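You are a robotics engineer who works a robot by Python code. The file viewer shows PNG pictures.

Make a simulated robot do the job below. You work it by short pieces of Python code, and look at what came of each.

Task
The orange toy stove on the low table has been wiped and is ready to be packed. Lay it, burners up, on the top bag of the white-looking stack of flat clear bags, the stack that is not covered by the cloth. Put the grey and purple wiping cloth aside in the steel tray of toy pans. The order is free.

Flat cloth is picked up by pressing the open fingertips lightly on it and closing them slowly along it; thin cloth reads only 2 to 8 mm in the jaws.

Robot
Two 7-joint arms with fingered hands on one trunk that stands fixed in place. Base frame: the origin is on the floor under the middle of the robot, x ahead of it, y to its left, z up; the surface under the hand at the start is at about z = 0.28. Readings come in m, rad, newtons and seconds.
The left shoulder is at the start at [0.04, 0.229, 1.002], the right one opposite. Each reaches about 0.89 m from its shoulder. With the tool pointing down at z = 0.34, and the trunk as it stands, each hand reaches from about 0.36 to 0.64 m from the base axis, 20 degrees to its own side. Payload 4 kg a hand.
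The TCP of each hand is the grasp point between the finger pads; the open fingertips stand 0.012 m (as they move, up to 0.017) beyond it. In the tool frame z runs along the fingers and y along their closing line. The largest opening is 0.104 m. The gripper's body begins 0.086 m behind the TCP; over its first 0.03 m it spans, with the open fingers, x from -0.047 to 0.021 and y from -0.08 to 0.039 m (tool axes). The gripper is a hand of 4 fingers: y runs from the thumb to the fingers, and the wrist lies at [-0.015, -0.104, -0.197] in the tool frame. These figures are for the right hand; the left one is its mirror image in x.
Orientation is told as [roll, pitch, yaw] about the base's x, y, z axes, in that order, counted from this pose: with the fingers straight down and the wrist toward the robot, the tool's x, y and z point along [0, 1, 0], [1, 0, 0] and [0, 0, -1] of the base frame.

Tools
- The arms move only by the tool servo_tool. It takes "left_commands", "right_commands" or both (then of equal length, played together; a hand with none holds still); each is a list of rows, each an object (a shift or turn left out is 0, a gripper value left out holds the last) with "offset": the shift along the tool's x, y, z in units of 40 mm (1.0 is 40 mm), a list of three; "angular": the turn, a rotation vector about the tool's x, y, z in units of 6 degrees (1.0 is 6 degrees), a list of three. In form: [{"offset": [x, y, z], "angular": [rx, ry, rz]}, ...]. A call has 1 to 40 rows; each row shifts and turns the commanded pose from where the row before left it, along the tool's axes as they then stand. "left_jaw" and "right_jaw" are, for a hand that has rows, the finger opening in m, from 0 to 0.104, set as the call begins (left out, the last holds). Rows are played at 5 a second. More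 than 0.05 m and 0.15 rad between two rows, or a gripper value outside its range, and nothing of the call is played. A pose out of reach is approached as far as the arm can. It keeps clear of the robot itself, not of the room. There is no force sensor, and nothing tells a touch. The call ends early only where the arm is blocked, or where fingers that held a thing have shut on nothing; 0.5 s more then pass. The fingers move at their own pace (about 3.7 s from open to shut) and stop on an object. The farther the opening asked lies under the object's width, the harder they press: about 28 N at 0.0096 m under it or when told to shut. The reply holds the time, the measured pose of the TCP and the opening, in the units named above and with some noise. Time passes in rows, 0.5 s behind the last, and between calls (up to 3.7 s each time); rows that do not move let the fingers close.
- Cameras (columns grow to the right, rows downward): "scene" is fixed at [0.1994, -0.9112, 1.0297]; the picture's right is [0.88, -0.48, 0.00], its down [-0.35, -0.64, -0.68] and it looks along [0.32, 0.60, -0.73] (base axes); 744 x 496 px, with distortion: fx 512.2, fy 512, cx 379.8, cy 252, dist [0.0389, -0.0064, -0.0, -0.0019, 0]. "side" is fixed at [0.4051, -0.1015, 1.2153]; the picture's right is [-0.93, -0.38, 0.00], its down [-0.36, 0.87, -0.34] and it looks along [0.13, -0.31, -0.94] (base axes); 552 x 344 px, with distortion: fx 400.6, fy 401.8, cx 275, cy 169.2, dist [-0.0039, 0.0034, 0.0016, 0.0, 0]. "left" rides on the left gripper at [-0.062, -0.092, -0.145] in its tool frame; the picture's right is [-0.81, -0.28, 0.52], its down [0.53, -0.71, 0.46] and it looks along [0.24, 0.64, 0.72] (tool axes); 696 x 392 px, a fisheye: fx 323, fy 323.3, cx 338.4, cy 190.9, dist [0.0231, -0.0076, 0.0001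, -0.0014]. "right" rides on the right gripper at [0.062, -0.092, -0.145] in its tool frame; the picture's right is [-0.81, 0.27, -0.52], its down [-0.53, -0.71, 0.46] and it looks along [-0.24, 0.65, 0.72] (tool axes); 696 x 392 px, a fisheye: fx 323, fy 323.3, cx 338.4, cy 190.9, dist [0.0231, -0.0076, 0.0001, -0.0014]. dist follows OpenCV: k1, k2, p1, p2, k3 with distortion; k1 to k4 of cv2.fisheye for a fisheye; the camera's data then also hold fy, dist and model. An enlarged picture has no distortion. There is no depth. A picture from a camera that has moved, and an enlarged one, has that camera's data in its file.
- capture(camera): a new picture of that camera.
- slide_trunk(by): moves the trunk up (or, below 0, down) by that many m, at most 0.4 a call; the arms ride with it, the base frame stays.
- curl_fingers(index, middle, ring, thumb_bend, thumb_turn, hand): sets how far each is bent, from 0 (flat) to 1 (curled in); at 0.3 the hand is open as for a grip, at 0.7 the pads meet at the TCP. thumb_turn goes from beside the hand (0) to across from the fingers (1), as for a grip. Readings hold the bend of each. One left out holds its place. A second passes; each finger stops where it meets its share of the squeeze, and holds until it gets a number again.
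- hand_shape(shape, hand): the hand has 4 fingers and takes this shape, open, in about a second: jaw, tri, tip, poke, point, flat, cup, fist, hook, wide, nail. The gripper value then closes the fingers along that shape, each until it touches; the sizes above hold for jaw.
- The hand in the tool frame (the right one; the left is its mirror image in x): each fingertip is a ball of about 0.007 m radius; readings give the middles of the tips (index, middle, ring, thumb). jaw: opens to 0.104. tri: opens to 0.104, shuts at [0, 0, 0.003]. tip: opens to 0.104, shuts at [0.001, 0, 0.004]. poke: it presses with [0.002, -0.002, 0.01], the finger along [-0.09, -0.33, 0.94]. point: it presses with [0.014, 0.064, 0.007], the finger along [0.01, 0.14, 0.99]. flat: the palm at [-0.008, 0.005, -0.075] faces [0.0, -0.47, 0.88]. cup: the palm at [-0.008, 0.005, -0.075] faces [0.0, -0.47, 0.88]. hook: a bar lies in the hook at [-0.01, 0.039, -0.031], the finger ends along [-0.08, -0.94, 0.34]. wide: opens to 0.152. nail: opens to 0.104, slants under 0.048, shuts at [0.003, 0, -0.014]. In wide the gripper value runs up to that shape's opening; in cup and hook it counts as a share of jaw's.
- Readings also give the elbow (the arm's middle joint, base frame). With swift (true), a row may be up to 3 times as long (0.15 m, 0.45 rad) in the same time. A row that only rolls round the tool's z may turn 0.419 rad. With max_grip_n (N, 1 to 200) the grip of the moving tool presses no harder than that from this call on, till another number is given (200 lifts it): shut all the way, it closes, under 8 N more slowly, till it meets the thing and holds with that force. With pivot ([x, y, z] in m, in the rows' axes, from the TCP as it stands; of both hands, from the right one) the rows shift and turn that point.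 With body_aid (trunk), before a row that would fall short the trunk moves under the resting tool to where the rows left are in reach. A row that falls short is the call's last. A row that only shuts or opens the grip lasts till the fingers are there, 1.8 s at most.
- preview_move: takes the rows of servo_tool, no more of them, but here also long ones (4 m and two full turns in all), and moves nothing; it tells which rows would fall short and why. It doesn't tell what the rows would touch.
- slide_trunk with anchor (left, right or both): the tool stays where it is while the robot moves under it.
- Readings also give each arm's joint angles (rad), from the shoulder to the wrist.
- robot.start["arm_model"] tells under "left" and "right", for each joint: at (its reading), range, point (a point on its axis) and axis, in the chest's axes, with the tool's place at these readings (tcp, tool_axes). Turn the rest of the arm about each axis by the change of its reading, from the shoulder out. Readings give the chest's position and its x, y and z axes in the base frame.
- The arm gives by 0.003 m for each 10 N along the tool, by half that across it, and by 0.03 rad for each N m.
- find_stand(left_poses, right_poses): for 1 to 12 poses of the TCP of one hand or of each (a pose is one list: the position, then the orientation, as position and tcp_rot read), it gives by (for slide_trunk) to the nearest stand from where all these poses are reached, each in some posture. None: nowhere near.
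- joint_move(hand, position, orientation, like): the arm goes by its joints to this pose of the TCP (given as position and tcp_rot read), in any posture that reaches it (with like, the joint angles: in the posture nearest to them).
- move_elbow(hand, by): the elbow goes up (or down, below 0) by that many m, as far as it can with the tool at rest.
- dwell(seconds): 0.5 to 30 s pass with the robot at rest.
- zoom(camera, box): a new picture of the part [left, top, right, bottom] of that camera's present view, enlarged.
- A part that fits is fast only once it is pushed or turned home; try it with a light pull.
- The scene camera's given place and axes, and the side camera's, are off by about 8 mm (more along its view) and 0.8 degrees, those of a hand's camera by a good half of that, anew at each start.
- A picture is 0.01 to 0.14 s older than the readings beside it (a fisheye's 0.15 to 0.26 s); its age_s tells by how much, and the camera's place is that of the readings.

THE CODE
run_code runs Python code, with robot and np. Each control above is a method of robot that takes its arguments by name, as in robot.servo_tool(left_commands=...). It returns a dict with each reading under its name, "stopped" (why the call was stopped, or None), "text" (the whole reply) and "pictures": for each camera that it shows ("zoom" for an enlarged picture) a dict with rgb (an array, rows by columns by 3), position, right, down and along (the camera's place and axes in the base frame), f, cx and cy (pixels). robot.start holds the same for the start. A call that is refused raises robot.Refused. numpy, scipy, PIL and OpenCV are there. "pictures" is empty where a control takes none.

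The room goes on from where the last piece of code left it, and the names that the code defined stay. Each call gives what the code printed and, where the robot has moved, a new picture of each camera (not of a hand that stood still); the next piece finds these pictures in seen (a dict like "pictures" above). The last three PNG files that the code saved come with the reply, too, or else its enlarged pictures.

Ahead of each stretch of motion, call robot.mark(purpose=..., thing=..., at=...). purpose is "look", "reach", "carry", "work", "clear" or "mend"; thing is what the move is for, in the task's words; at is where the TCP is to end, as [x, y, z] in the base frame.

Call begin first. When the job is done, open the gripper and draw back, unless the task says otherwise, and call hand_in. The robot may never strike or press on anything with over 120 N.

Request:
begin()

```text
The code runs in /workdir/runs/start0.
t: 0.0
left_position: [0.4508, -0.0369, 0.5722]
left_tcp_rot: [-0.002, 0.001, 0.001]
left_width: 0.1038
left_shape: jaw
left_bend: [0.3, 0.3, 0.3, 0.3, 0.97]
left_fingertips: [[-0.0056, 0.0576, 0.0028], [0.0109, 0.0592, 0.0037], [0.0277, 0.0606, -0.0007], [0.0002, -0.0589, 0.0023]]
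left_joint angles: [0.368, 0.101, -0.969, 1.833, -0.18, -1.585, 0.96]
left_elbow: [0.1829, 0.2357, 0.6873]
right_position: [0.3577, -0.4107, 0.4896]
right_tcp_rot: [0.0, 0.001, 0.001]
right_width: 0.1037
right_shape: jaw
right_bend: [0.3, 0.3, 0.3, 0.3, 0.97]
right_fingertips: [[0.0053, 0.0576, 0.003], [-0.0112, 0.0589, 0.0036], [-0.0278, 0.0588, 0.0004], [0.0002, -0.0587, 0.0014]]
right_joint angles: [-0.536, 0.923, -0.037, 1.951, 0.438, -0.66, 0.541]
right_elbow: [-0.0406, -0.5028, 0.8084]
trunk travel left (down, up): [-0.207, 0.3]
chest position: [0.013, -0.0006, 1.0021]
chest axes: [[0.9999, 0.0002, -0.0132], [-0.0002, 1.0, 0.0], [0.0132, 0.0, 0.9999]]
at 0 s; pictures: scene, right, left, side
```

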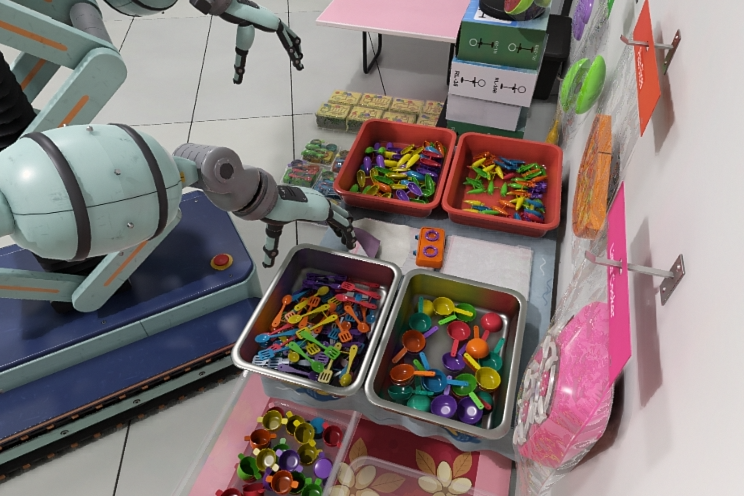

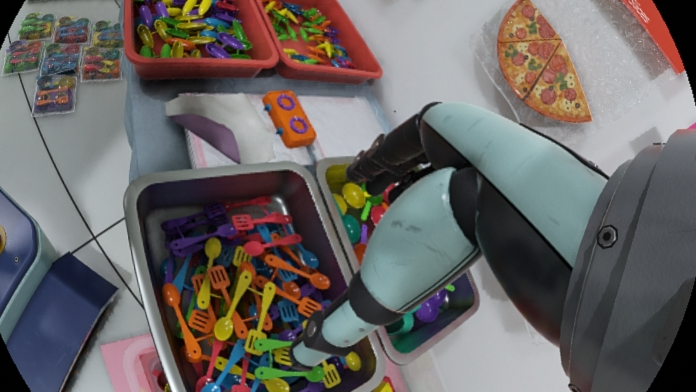

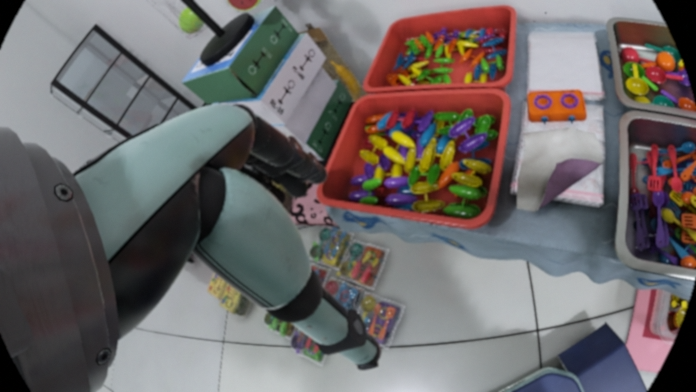

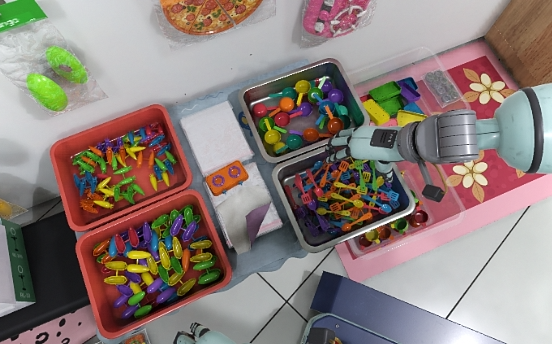

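```python
print(robot.start.keys())
for k,v in robot.start['pictures'].items():
    print(k,{a:(b if a!='rgb' else b.shape) for a,b in v.items()})
z1=robot.zoom(camera='side',box=[170,130,320,270])
z2=robot.zoom(camera='scene',box=[320,190,550,320])
z3=robot.zoom(camera='left',box=[480,20,660,230])
print(z1['text'])
print(robot.start['arm_model'])
```

```text
dict_keys(['stopped', 'text', 't', 'left_position', 'left_tcp_rot', 'left_width', 'left_shape', 'left_bend', 'left_fingertips', 'left_joint angles', 'left_elbow', 'right_position', 'right_tcp_rot', 'right_width', 'right_shape', 'right_bend', 'right_fingertips', 'right_joint angles', 'right_elbow', 'trunk travel left (down, up)', 'chest position', 'chest axes', 'pictures', 'arm_model'])
scene {'position': array([ 0.1994, -0.9112,  1.0297]), 'right': array([ 0.8791, -0.4766,  0.    ]), 'down': array([-0.3493, -0.6443, -0.6803]), 'along': array([ 0.3242,  0.5981, -0.7329]), 'f': 512.2, 'cx': 379.8, 'cy': 252.0, 'fy': 512.0, 'dist': array([ 0.0389, -0.0064, -0.    , -0.0019,  0.    ]), 'model': 'radial', 'age_s': 0.028, 'rgb': (496, 744, 3)}
right {'position': array([ 0.2652, -0.3486,  0.6362]), 'right': array([ 0.2786, -0.8091,  0.5175]), 'down': array([-0.7126, -0.5354, -0.4534]), 'along': array([ 0.6439, -0.2425, -0.7257]), 'f': 323.0, 'cx': 338.4, 'cy': 190.9, 'fy': 323.3, 'dist': array([ 0.0231, -0.0076,  0.0001, -0.0014]), 'model': 'fisheye', 'age_s': 0.196, 'rgb': (392, 696, 3)}
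left {'position': array([ 0.3592, -0.1006,  0.7162]), 'right': array([-0.2756, -0.8115, -0.5151]), 'down': array([-0.7145,  0.5315, -0.455 ]), 'along': array([ 0.6431,  0.2426, -0.7263]), 'f': 323.0, 'cx': 338.4, 'cy': 190.9, 'fy': 323.3, 'dist': array([ 0.0231, -0.0076,  0.0001, -0.0014]), 'model': 'fisheye', 'age_s': 0.232, 'rgb': (392, 696, 3)}
side {'position': array([ 0.4051, -0.1015,  1.2153]), 'right': array([-0.9259, -0.3779,  0.    ]), 'down': array([-0.3556,  0.8713, -0.3381]), 'along': array([ 0.1278, -0.313 , -0.9411]), 'f': 400.6, 'cx': 275.0, 'cy': 169.2, 'fy': 401.8, 'dist': array([-0.0039,  0.0034,  0.0016,  0.    ,  0.    ]), 'model': 'radial', 'age_s': 0.025, 'rgb': (344, 552, 3)}
2.48 times; it has an f, cx and cy of its own
{'left': {'at': [0.36896, 0.10175, -0.96918, 1.83277, -0.18047, -1.58458, 0.96028], 'range': [[-1.15192, 2.96706], [-0.40143, 2.56563], [-2.56563, 2.56563], [0.03491, 2.51327], [-2.86234, 2.86234], [-2.00713, 2.00713], [-3.00197, 3.00197]], 'point': [[0.0268, 0.158, 0.0007], [0.0268, 0.2289, 0.0007], [0.0651, 0.2394, -0.0947], [0.1715, 0.2389, -0.3132], [0.2314, 0.1528, -0.3022], [0.326, -0.0227, -0.2232], [0.3602, -0.0228, -0.2663]], 'axis': [[0.0, -1.0, 0.0], [0.9279, 0.0, 0.3729], [-0.371, -0.1015, 0.9231], [-0.7435, -0.5631, -0.3607], [-0.4413, 0.8185, -0.3679], [-0.6413, -0.5744, -0.5087], [-0.6215, 0.0002, 0.7834]], 'slides': [False, False, False, False, False, False, False], 'tcp': [0.4354, -0.0378, -0.4178], 'tool_axes': [[-0.001, 1.0, -0.0011], [0.9997, 0.001, 0.0249], [0.0249, -0.001, -0.9997]]}, 'right': {'at': [-0.53599, 0.92345, -0.03648, 1.95163, 0.43755, -0.65991, 0.54105], 'range': [[-1.15192, 2.96706], [-0.40143, 2.56563], [-2.56563, 2.56563], [0.03491, 2.51327], [-2.86234, 2.86234], [-2.00713, 2.00713], [-3.00197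, 3.00197]], 'point': [[0.0268, -0.1579, 0.0007], [0.0268, -0.2289, 0.0007], [-0.0043, -0.3113, -0.0533], [-0.0511, -0.503, -0.1952], [0.0411, -0.4933, -0.2454], [0.2347, -0.4253, -0.3082], [0.2689, -0.4253, -0.3513]], 'axis': [[0.0, -1.0, 0.0], [-0.8664, 0.0, 0.4994], [-0.3012, -0.7977, -0.5225], [0.4297, -0.6027, 0.6724], [0.9022, 0.3169, -0.2925], [0.4048, -0.8562, 0.3209], [0.6216, 0.0003, -0.7833]], 'slides': [False, False, False, False, False, False, False], 'tcp': [0.344, -0.4103, -0.5028], 'tool_axes': [[-0.0016, 1.0, -0.0009], [0.9997, 0.0017, 0.0251], [0.0251, -0.0009, -0.9997]]}}
at 0 s; pictures: 002_zoom.png, 003_zoom.png, 004_zoom.png
```

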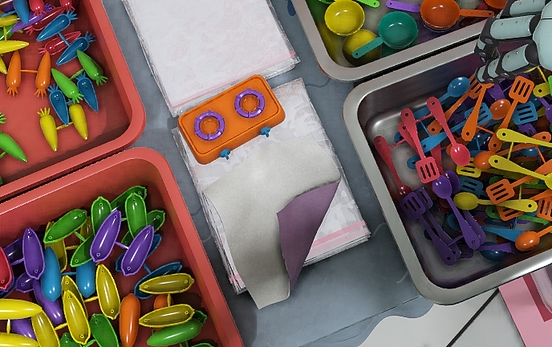

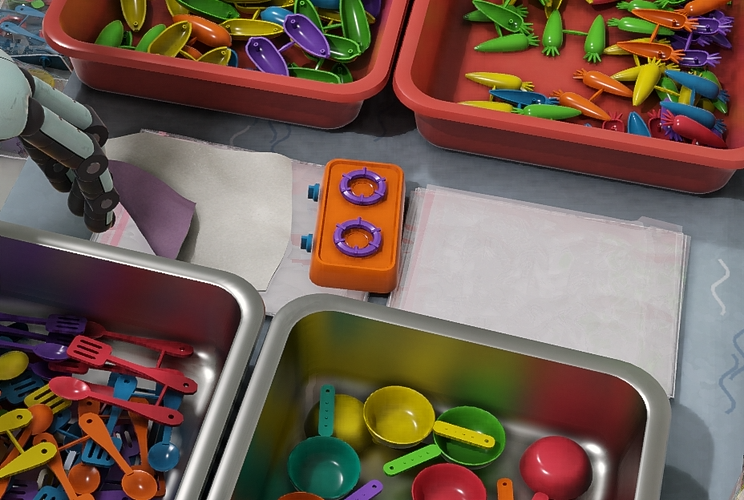

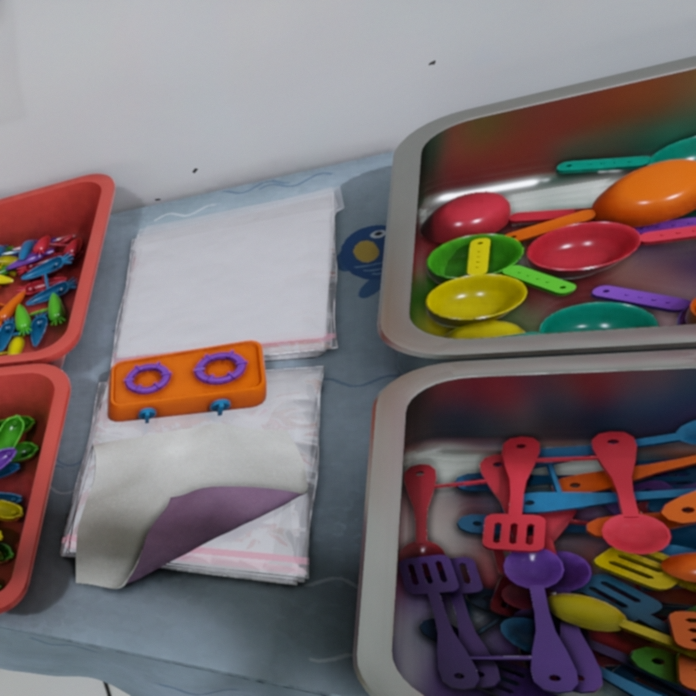

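```python
import cv2
from PIL import Image
from scipy.spatial.transform import Rotation as Rot
def ray(c,u,v):
    K=np.array([[c['f'],0,c['cx']],[0,c.get('fy',c['f']),c['cy']],[0,0,1.]])
    p=np.array([[[u,v]]],float)
    m=c.get('model')
    if m=='fisheye': n=cv2.fisheye.undistortPoints(p,K,np.array(c['dist'],float))[0,0]
    elif m=='radial': n=cv2.undistortPoints(p,K,np.array(c['dist'],float))[0,0]
    else: n=np.array([(u-c['cx'])/c['f'],(v-c['cy'])/c.get('fy',c['f'])])
    d=n[0]*np.array(c['right'])+n[1]*np.array(c['down'])+np.array(c['along'])
    return np.array(c['position']),d/np.linalg.norm(d)
def proj(c,P):
    P=np.atleast_2d(P)-np.array(c['position'])
    Q=np.stack([P@np.array(c['right']),P@np.array(c['down']),P@np.array(c['along'])],1)
    K=np.array([[c['f'],0,c['cx']],[0,c.get('fy',c['f']),c['cy']],[0,0,1.]])
    m=c.get('model')
    if m=='fisheye': return cv2.fisheye.projectPoints(Q[None],np.zeros(3),np.zeros(3),K,np.array(c['dist'],float))[0][0]
    d=np.array(c['dist'],float) if m=='radial' else np.zeros(5)
    return cv2.projectPoints(Q,np.zeros(3),np.zeros(3),K,d)[0][:,0]
def onz(c,u,v,z):
    o,d=ray(c,u,v); return o+d*(z-o[2])/d[2]
def tri(*obs):
    A=np.zeros((3,3));b=np.zeros(3);R=[]
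    for c,u,v in obs:
        o,d=ray(c,u,v);M=np.eye(3)-np.outer(d,d);A+=M;b+=M@o;R.append((o,M))
    p=np.linalg.solve(A,b)
    return p.round(4),[round(float(np.linalg.norm(M@(p-o))),4) for o,M in R]
np.set_printoptions(suppress=True,precision=4,linewidth=160)
Z1,Z2,Z3=[z['pictures']['zoom'] for z in (z1,z2,z3)]
print({a:b for a,b in Z1.items() if a!='rgb'})
S=robot.zoom(camera='side',box=[190,150,300,260])['pictures']['zoom']
L=robot.zoom(camera='left',box=[500,80,620,220])['pictures']['zoom']
R=robot.zoom(camera='right',box=[160,70,330,180])['pictures']['zoom']
for n,c in (('S',S),('L',L),('R',R)):
    print(c['rgb'].shape)
    im=Image.fromarray(c['rgb']); im.resize((im.width*2,im.height*2),Image.LANCZOS).save(n+'.png')
```

```text
{'position': array([ 0.4051, -0.1015,  1.2153]), 'right': array([-0.9259, -0.3779,  0.    ]), 'down': array([-0.3556,  0.8713, -0.3381]), 'along': array([ 0.1278, -0.313 , -0.9411]), 'f': 995.2, 'cx': 350.5, 'cy': 97.1, 'age_s': 0.025}
(347, 552, 3)
(696, 696, 3)
(696, 696, 3)
at 0 s; pictures: S.png, L.png, R.png
```

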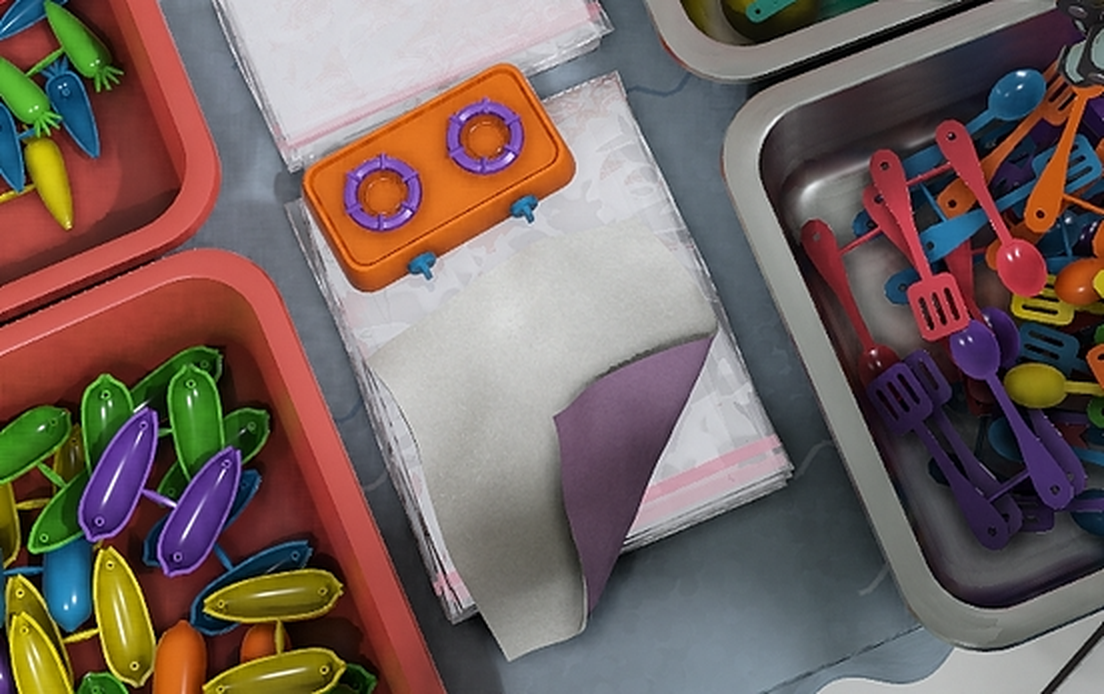

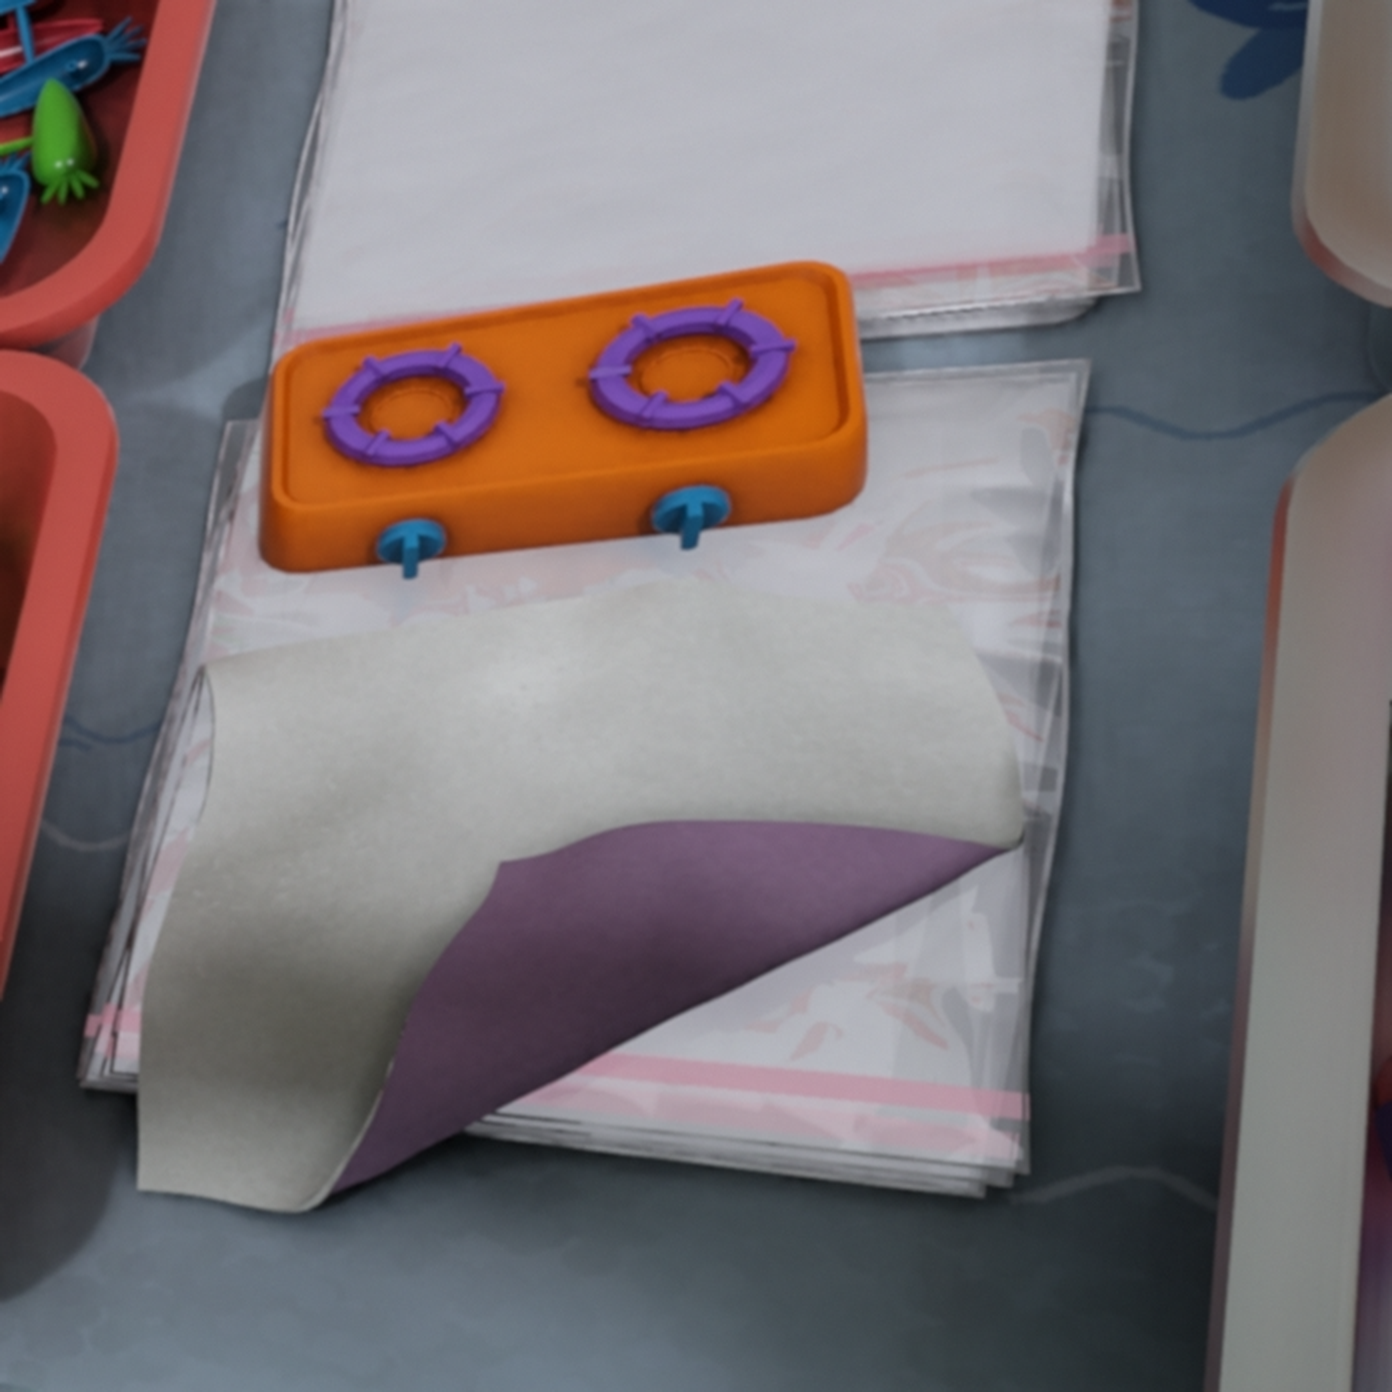

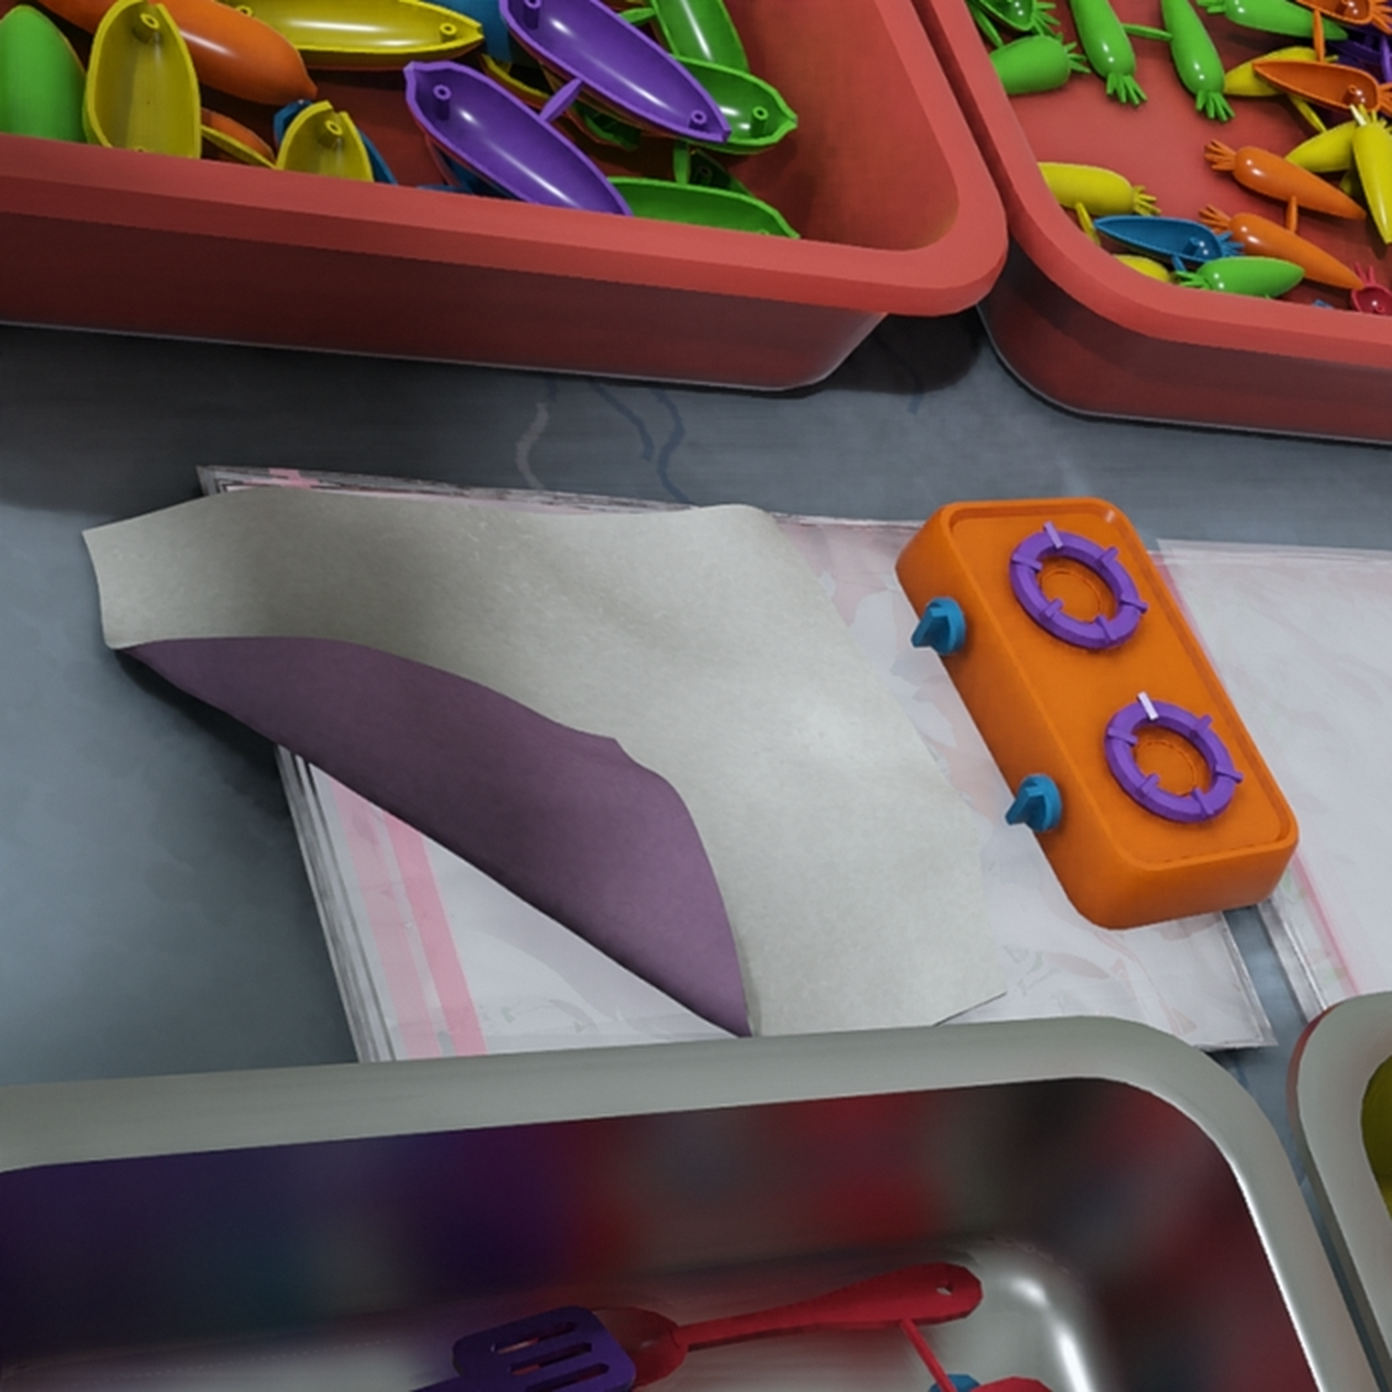

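```python
def h(c,u,v): return (c,(u-.5)/2,(v-.5)/2)
pts={
'burnL':[h(S,383,193),h(L,413,405),h(R,1077,588),(Z2,363,186)],
'burnR':[h(S,485,138),h(L,691,366),h(R,1172,760),(Z2,358,237)],
'knobL':[h(S,427,275),h(L,410,570),h(R,917,635)],
'knobR':[h(S,529,219),h(L,689,541),h(R,1010,812)],
'clothtip':[h(S,554,417),h(L,499,862),h(R,614,739),(Z2,196,204)],
'clothNL':[h(S,508,660),h(L,139,1189),h(R,83,531)],
'clothfoldN':[h(S,586,625),h(L,325,1200),h(R,114,648)],
'clothfoldR':[h(S,716,333),h(L,1022,842),h(R,752,1037)],
'clothFL':[h(S,366,360),h(L,204,666),h(R,755,507),(Z2,292,155)],
'st1FR':[h(S,618,71),h(L,1090,360),h(R,1277,1045)],
'st1NL':[h(S,449,622),h(L,79,1080),h(R,197,467)],
'st1NR':[h(S,794,470),h(L,1029,1172)],
'st2NR':[h(S,612,29),h(L,1140,290)],
'st2NL':[h(S,288,168),h(R,1157,541),(Z2,416,188)],
}
for k,o in pts.items():
    print(k,tri(*o), ' LR:',tri(*o[1:3]) if len(o)>2 else '')
Z4=robot.zoom(camera='side',box=[165,45,375,180])['pictures']['zoom']
Z5=robot.zoom(camera='scene',box=[350,220,560,450])['pictures']['zoom']
for n,c in (('Z4',Z4),('Z5',Z5),('Z3',Z3)):
    im=Image.fromarray(c['rgb']); im.resize((im.width*2,im.height*2),Image.LANCZOS).save(n+'.png')
```

```text
burnL (array([ 0.6405, -0.3275,  0.3088]), [0.0029, 0.0017, 0.005, 0.0083])  LR: (array([ 0.6415, -0.3275,  0.3126]), [0.0016, 0.0016])
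burnR (array([ 0.6144, -0.3624,  0.3083]), [0.0029, 0.0015, 0.005, 0.0076])  LR: (array([ 0.6157, -0.3626,  0.3116]), [0.0017, 0.0017])
knobL (array([ 0.6157, -0.3062,  0.2999]), [0.0017, 0.0015, 0.0018])  LR: (array([ 0.615 , -0.3069,  0.3007]), [0.0014, 0.0014])
knobR (array([ 0.5893, -0.3409,  0.2995]), [0.0016, 0.0012, 0.0019])  LR: (array([ 0.5891, -0.3417,  0.2999]), [0.0014, 0.0014])
clothtip (array([ 0.5509, -0.2765,  0.2906]), [0.0021, 0.0025, 0.0052, 0.008])  LR: (array([ 0.552 , -0.2762,  0.2959]), [0.001, 0.001])
clothNL (array([ 0.5314, -0.1884,  0.2895]), [0.0019, 0.0011, 0.0014])  LR: (array([ 0.531 , -0.1895,  0.2905]), [0.0007, 0.0007])
clothfoldN (array([ 0.5093, -0.2094,  0.2974]), [0.0017, 0.0012, 0.0006])  LR: (array([ 0.5088, -0.2104,  0.2983]), [0.0, 0.0])
clothfoldR (array([ 0.5065, -0.3263,  0.3033]), [0.0023, 0.0011, 0.0016])  LR: (array([ 0.5064, -0.3275,  0.3036]), [0.0006, 0.0006])
clothFL (array([ 0.6235, -0.2684,  0.292 ]), [0.0018, 0.0013, 0.0047, 0.0068])  LR: (array([ 0.621 , -0.2673,  0.2993]), [0.0009, 0.0009])
st1FR (array([ 0.5837, -0.4113,  0.2921]), [0.0016, 0.001, 0.0025])  LR: (array([ 0.585 , -0.4128,  0.2907]), [0.0016, 0.0016])
st1NL (array([ 0.5561, -0.1927,  0.2917]), [0.0021, 0.0015, 0.0008])  LR: (array([ 0.5552, -0.1939,  0.2931]), [0.0002, 0.0002])
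st1NR (array([ 0.4603, -0.2875,  0.3021]), [0.0003, 0.0003])  LR: 
st2NR (array([ 0.5919, -0.4262,  0.2904]), [0.0011, 0.0011])  LR: 
st2NL (array([ 0.6817, -0.3307,  0.2931]), [0.0068, 0.0104, 0.0113])  LR: (array([ 0.6677, -0.3397,  0.3068]), [0.0081, 0.0081])
at 0 s; pictures: Z4.png, Z5.png, Z3.png
```

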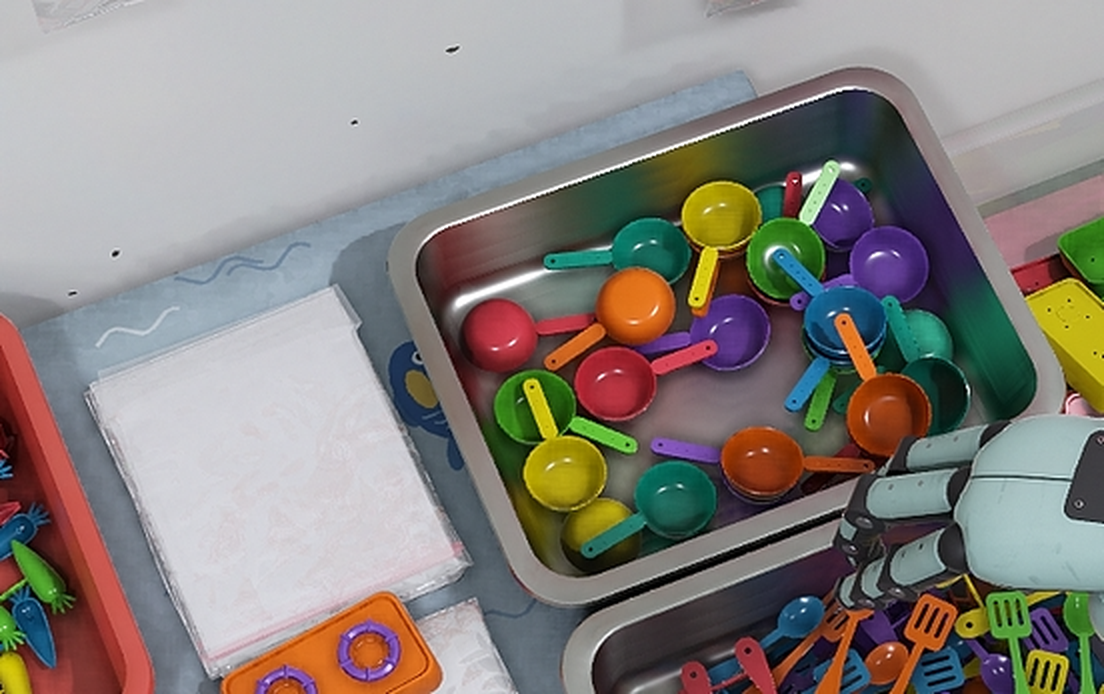

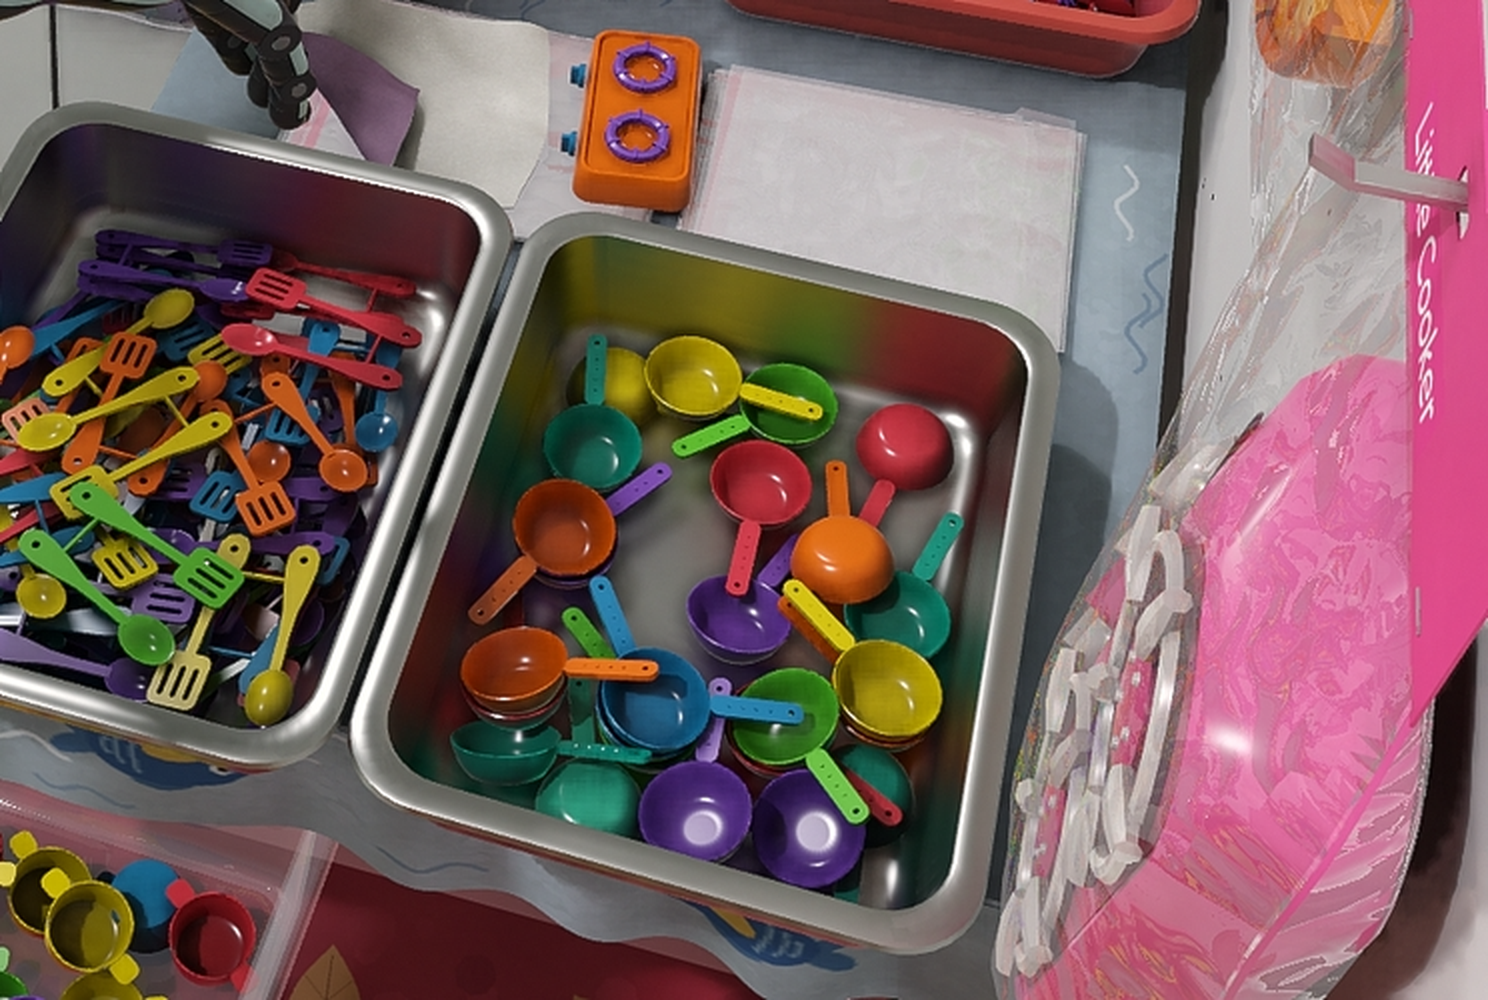

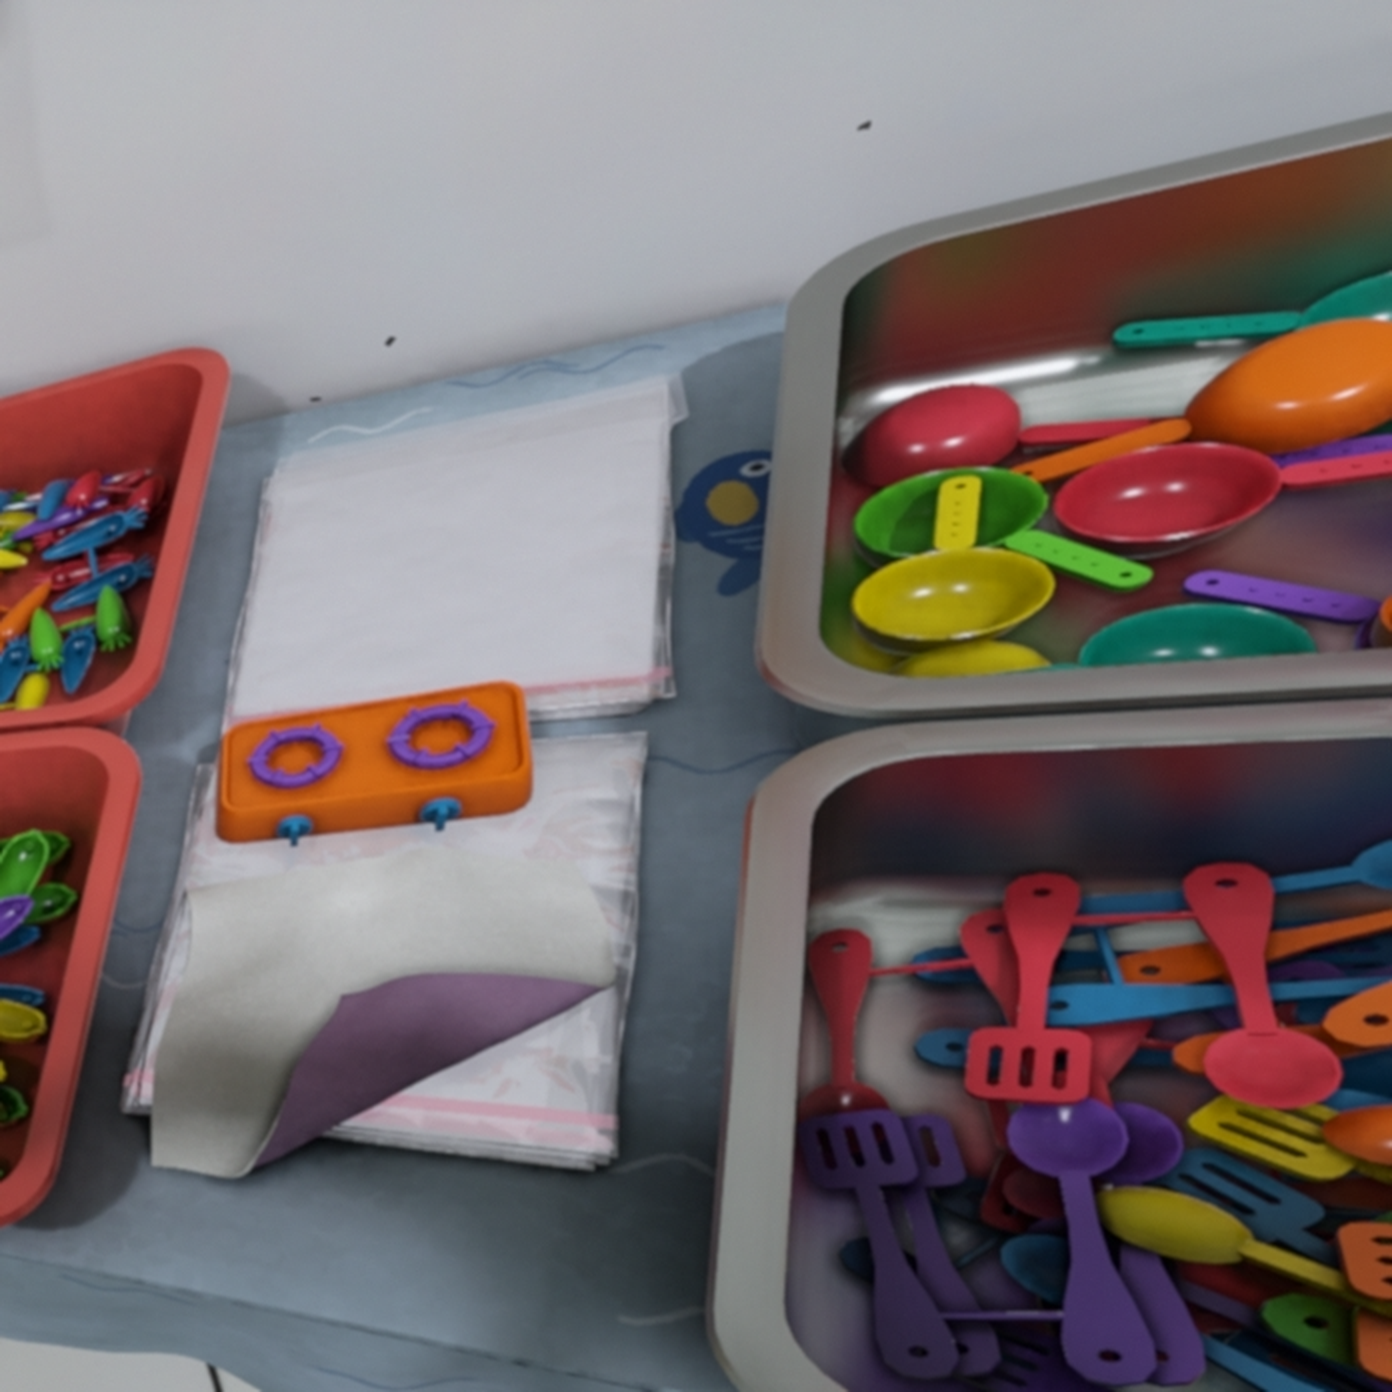

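```python
from scipy.optimize import least_squares
P0=robot.start['pictures']
for c in (S,Z1,Z4,P0['side']): c['cam']='side'
for c in (Z2,Z5,P0['scene']): c['cam']='scene'
for c in (L,Z3,P0['left']): c['cam']='left'
for c in (R,P0['right']): c['cam']='right'
pts.pop('st2NL'); pts.pop('clothFL')
pts.update({
'yh':[h(Z4,531,386),h(Z5,814,411),h(Z3,959,486)],
'gh':[h(Z4,630,446),h(Z5,682,447),h(Z3,1127,574)],
'ph':[h(Z4,659,446),h(Z5,661,472),h(Z3,1213,582)],
'th':[h(Z4,552,261),h(Z5,954,521),h(Z3,1137,331)],
'w1':[h(Z4,452,49),h(Z3,864,125)],
'w2':[h(Z4,115,253),h(Z3,390,341)],
'w3':[h(Z4,72,293),h(Z3,316,399)],
'rs':[h(S,819,236),h(Z5,405,287),h(Z3,840,945),h(R,947,1286)],
'rs2':[h(S,883,161),h(Z5,411,336),h(Z3,1042,891)],
'rs3':[h(S,949,132),h(Z5,391,378),h(Z3,1226,883)],
'st2FR':[h(Z4,335,285),h(Z3,681,374)],
'st2FL':[h(Z4,91,386),h(Z5,1087,134),h(Z3,264,478)],
'st2NL':[h(S,288,168),h(Z5,713,70)],
})
for k in ('yh','gh','ph','th','w1','w2','w3','rs','rs2','rs3','st2FR','st2FL','st2NL'): print(k,tri(*pts[k]))
Z6=robot.zoom(camera='scene',box=[490,0,744,496])['pictures']['zoom'];Z6['cam']='scene'
Z7=robot.zoom(camera='scene',box=[210,0,370,280])['pictures']['zoom'];Z7['cam']='scene'
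Z8=robot.zoom(camera='side',box=[130,0,400,170])['pictures']['zoom'];Z8['cam']='side'
R0=np.array([[0,1,0],[1,0,0],[0,0,-1.]]).T
def Rm(rpy): return Rot.from_euler('xyz',rpy).as_matrix()@R0
def tips(r,hand): return np.array(r[hand+'_position'])+np.array(r[hand+'_fingertips'])@Rm(r[hand+'_tcp_rot']).T
def save(n,c,P=None,k=2):
    im=cv2.resize(c['rgb'],None,fx=k,fy=k,interpolation=cv2.INTER_CUBIC)
    if P is not None:
        for u,v in proj(c,P): cv2.circle(im,(int(round(u*k+(k-1)/2)),int(round(v*k+(k-1)/2))),3,(255,0,0),-1)
    Image.fromarray(im).save(n+'.png')
T=np.vstack([tips(robot.start,'left'),tips(robot.start,'right')])
save('Z6',Z6);save('Z7',Z7,T);save('Z8',Z8,T)
```

```text
yh (array([ 0.5981, -0.52  ,  0.2991]), [0.0029, 0.0055, 0.0028])
gh (array([ 0.5419, -0.509 ,  0.2983]), [0.0019, 0.0052, 0.0035])
ph (array([ 0.5281, -0.5149,  0.2977]), [0.0026, 0.0049, 0.0028])
th (array([ 0.6151, -0.5886,  0.2989]), [0.0032, 0.0053, 0.0023])
w1 (array([ 0.7256, -0.6474,  0.3259]), [0.0286, 0.0286])
w2 (array([ 0.8242, -0.5105,  0.2997]), [0.0014, 0.0014])
w3 (array([ 0.8436, -0.4907,  0.2788]), [0.0018, 0.0018])
rs (array([ 0.4865, -0.3786,  0.2922]), [0.002, 0.0055, 0.002, 0.0043])
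rs2 (array([ 0.4717, -0.4115,  0.3012]), [0.002, 0.0042, 0.0026])
rs3 (array([ 0.4522, -0.4301,  0.3064]), [0.002, 0.0038, 0.0022])
st2FR (array([ 0.7149, -0.539 ,  0.2936]), [0.0019, 0.0019])
st2FL (array([ 0.8077, -0.4423,  0.2826]), [0.0024, 0.0055, 0.0035])
st2NL (array([ 0.6826, -0.3257,  0.2792]), [0.0063, 0.0063])
at 0 s; pictures: Z6.png, Z7.png, Z8.png
```

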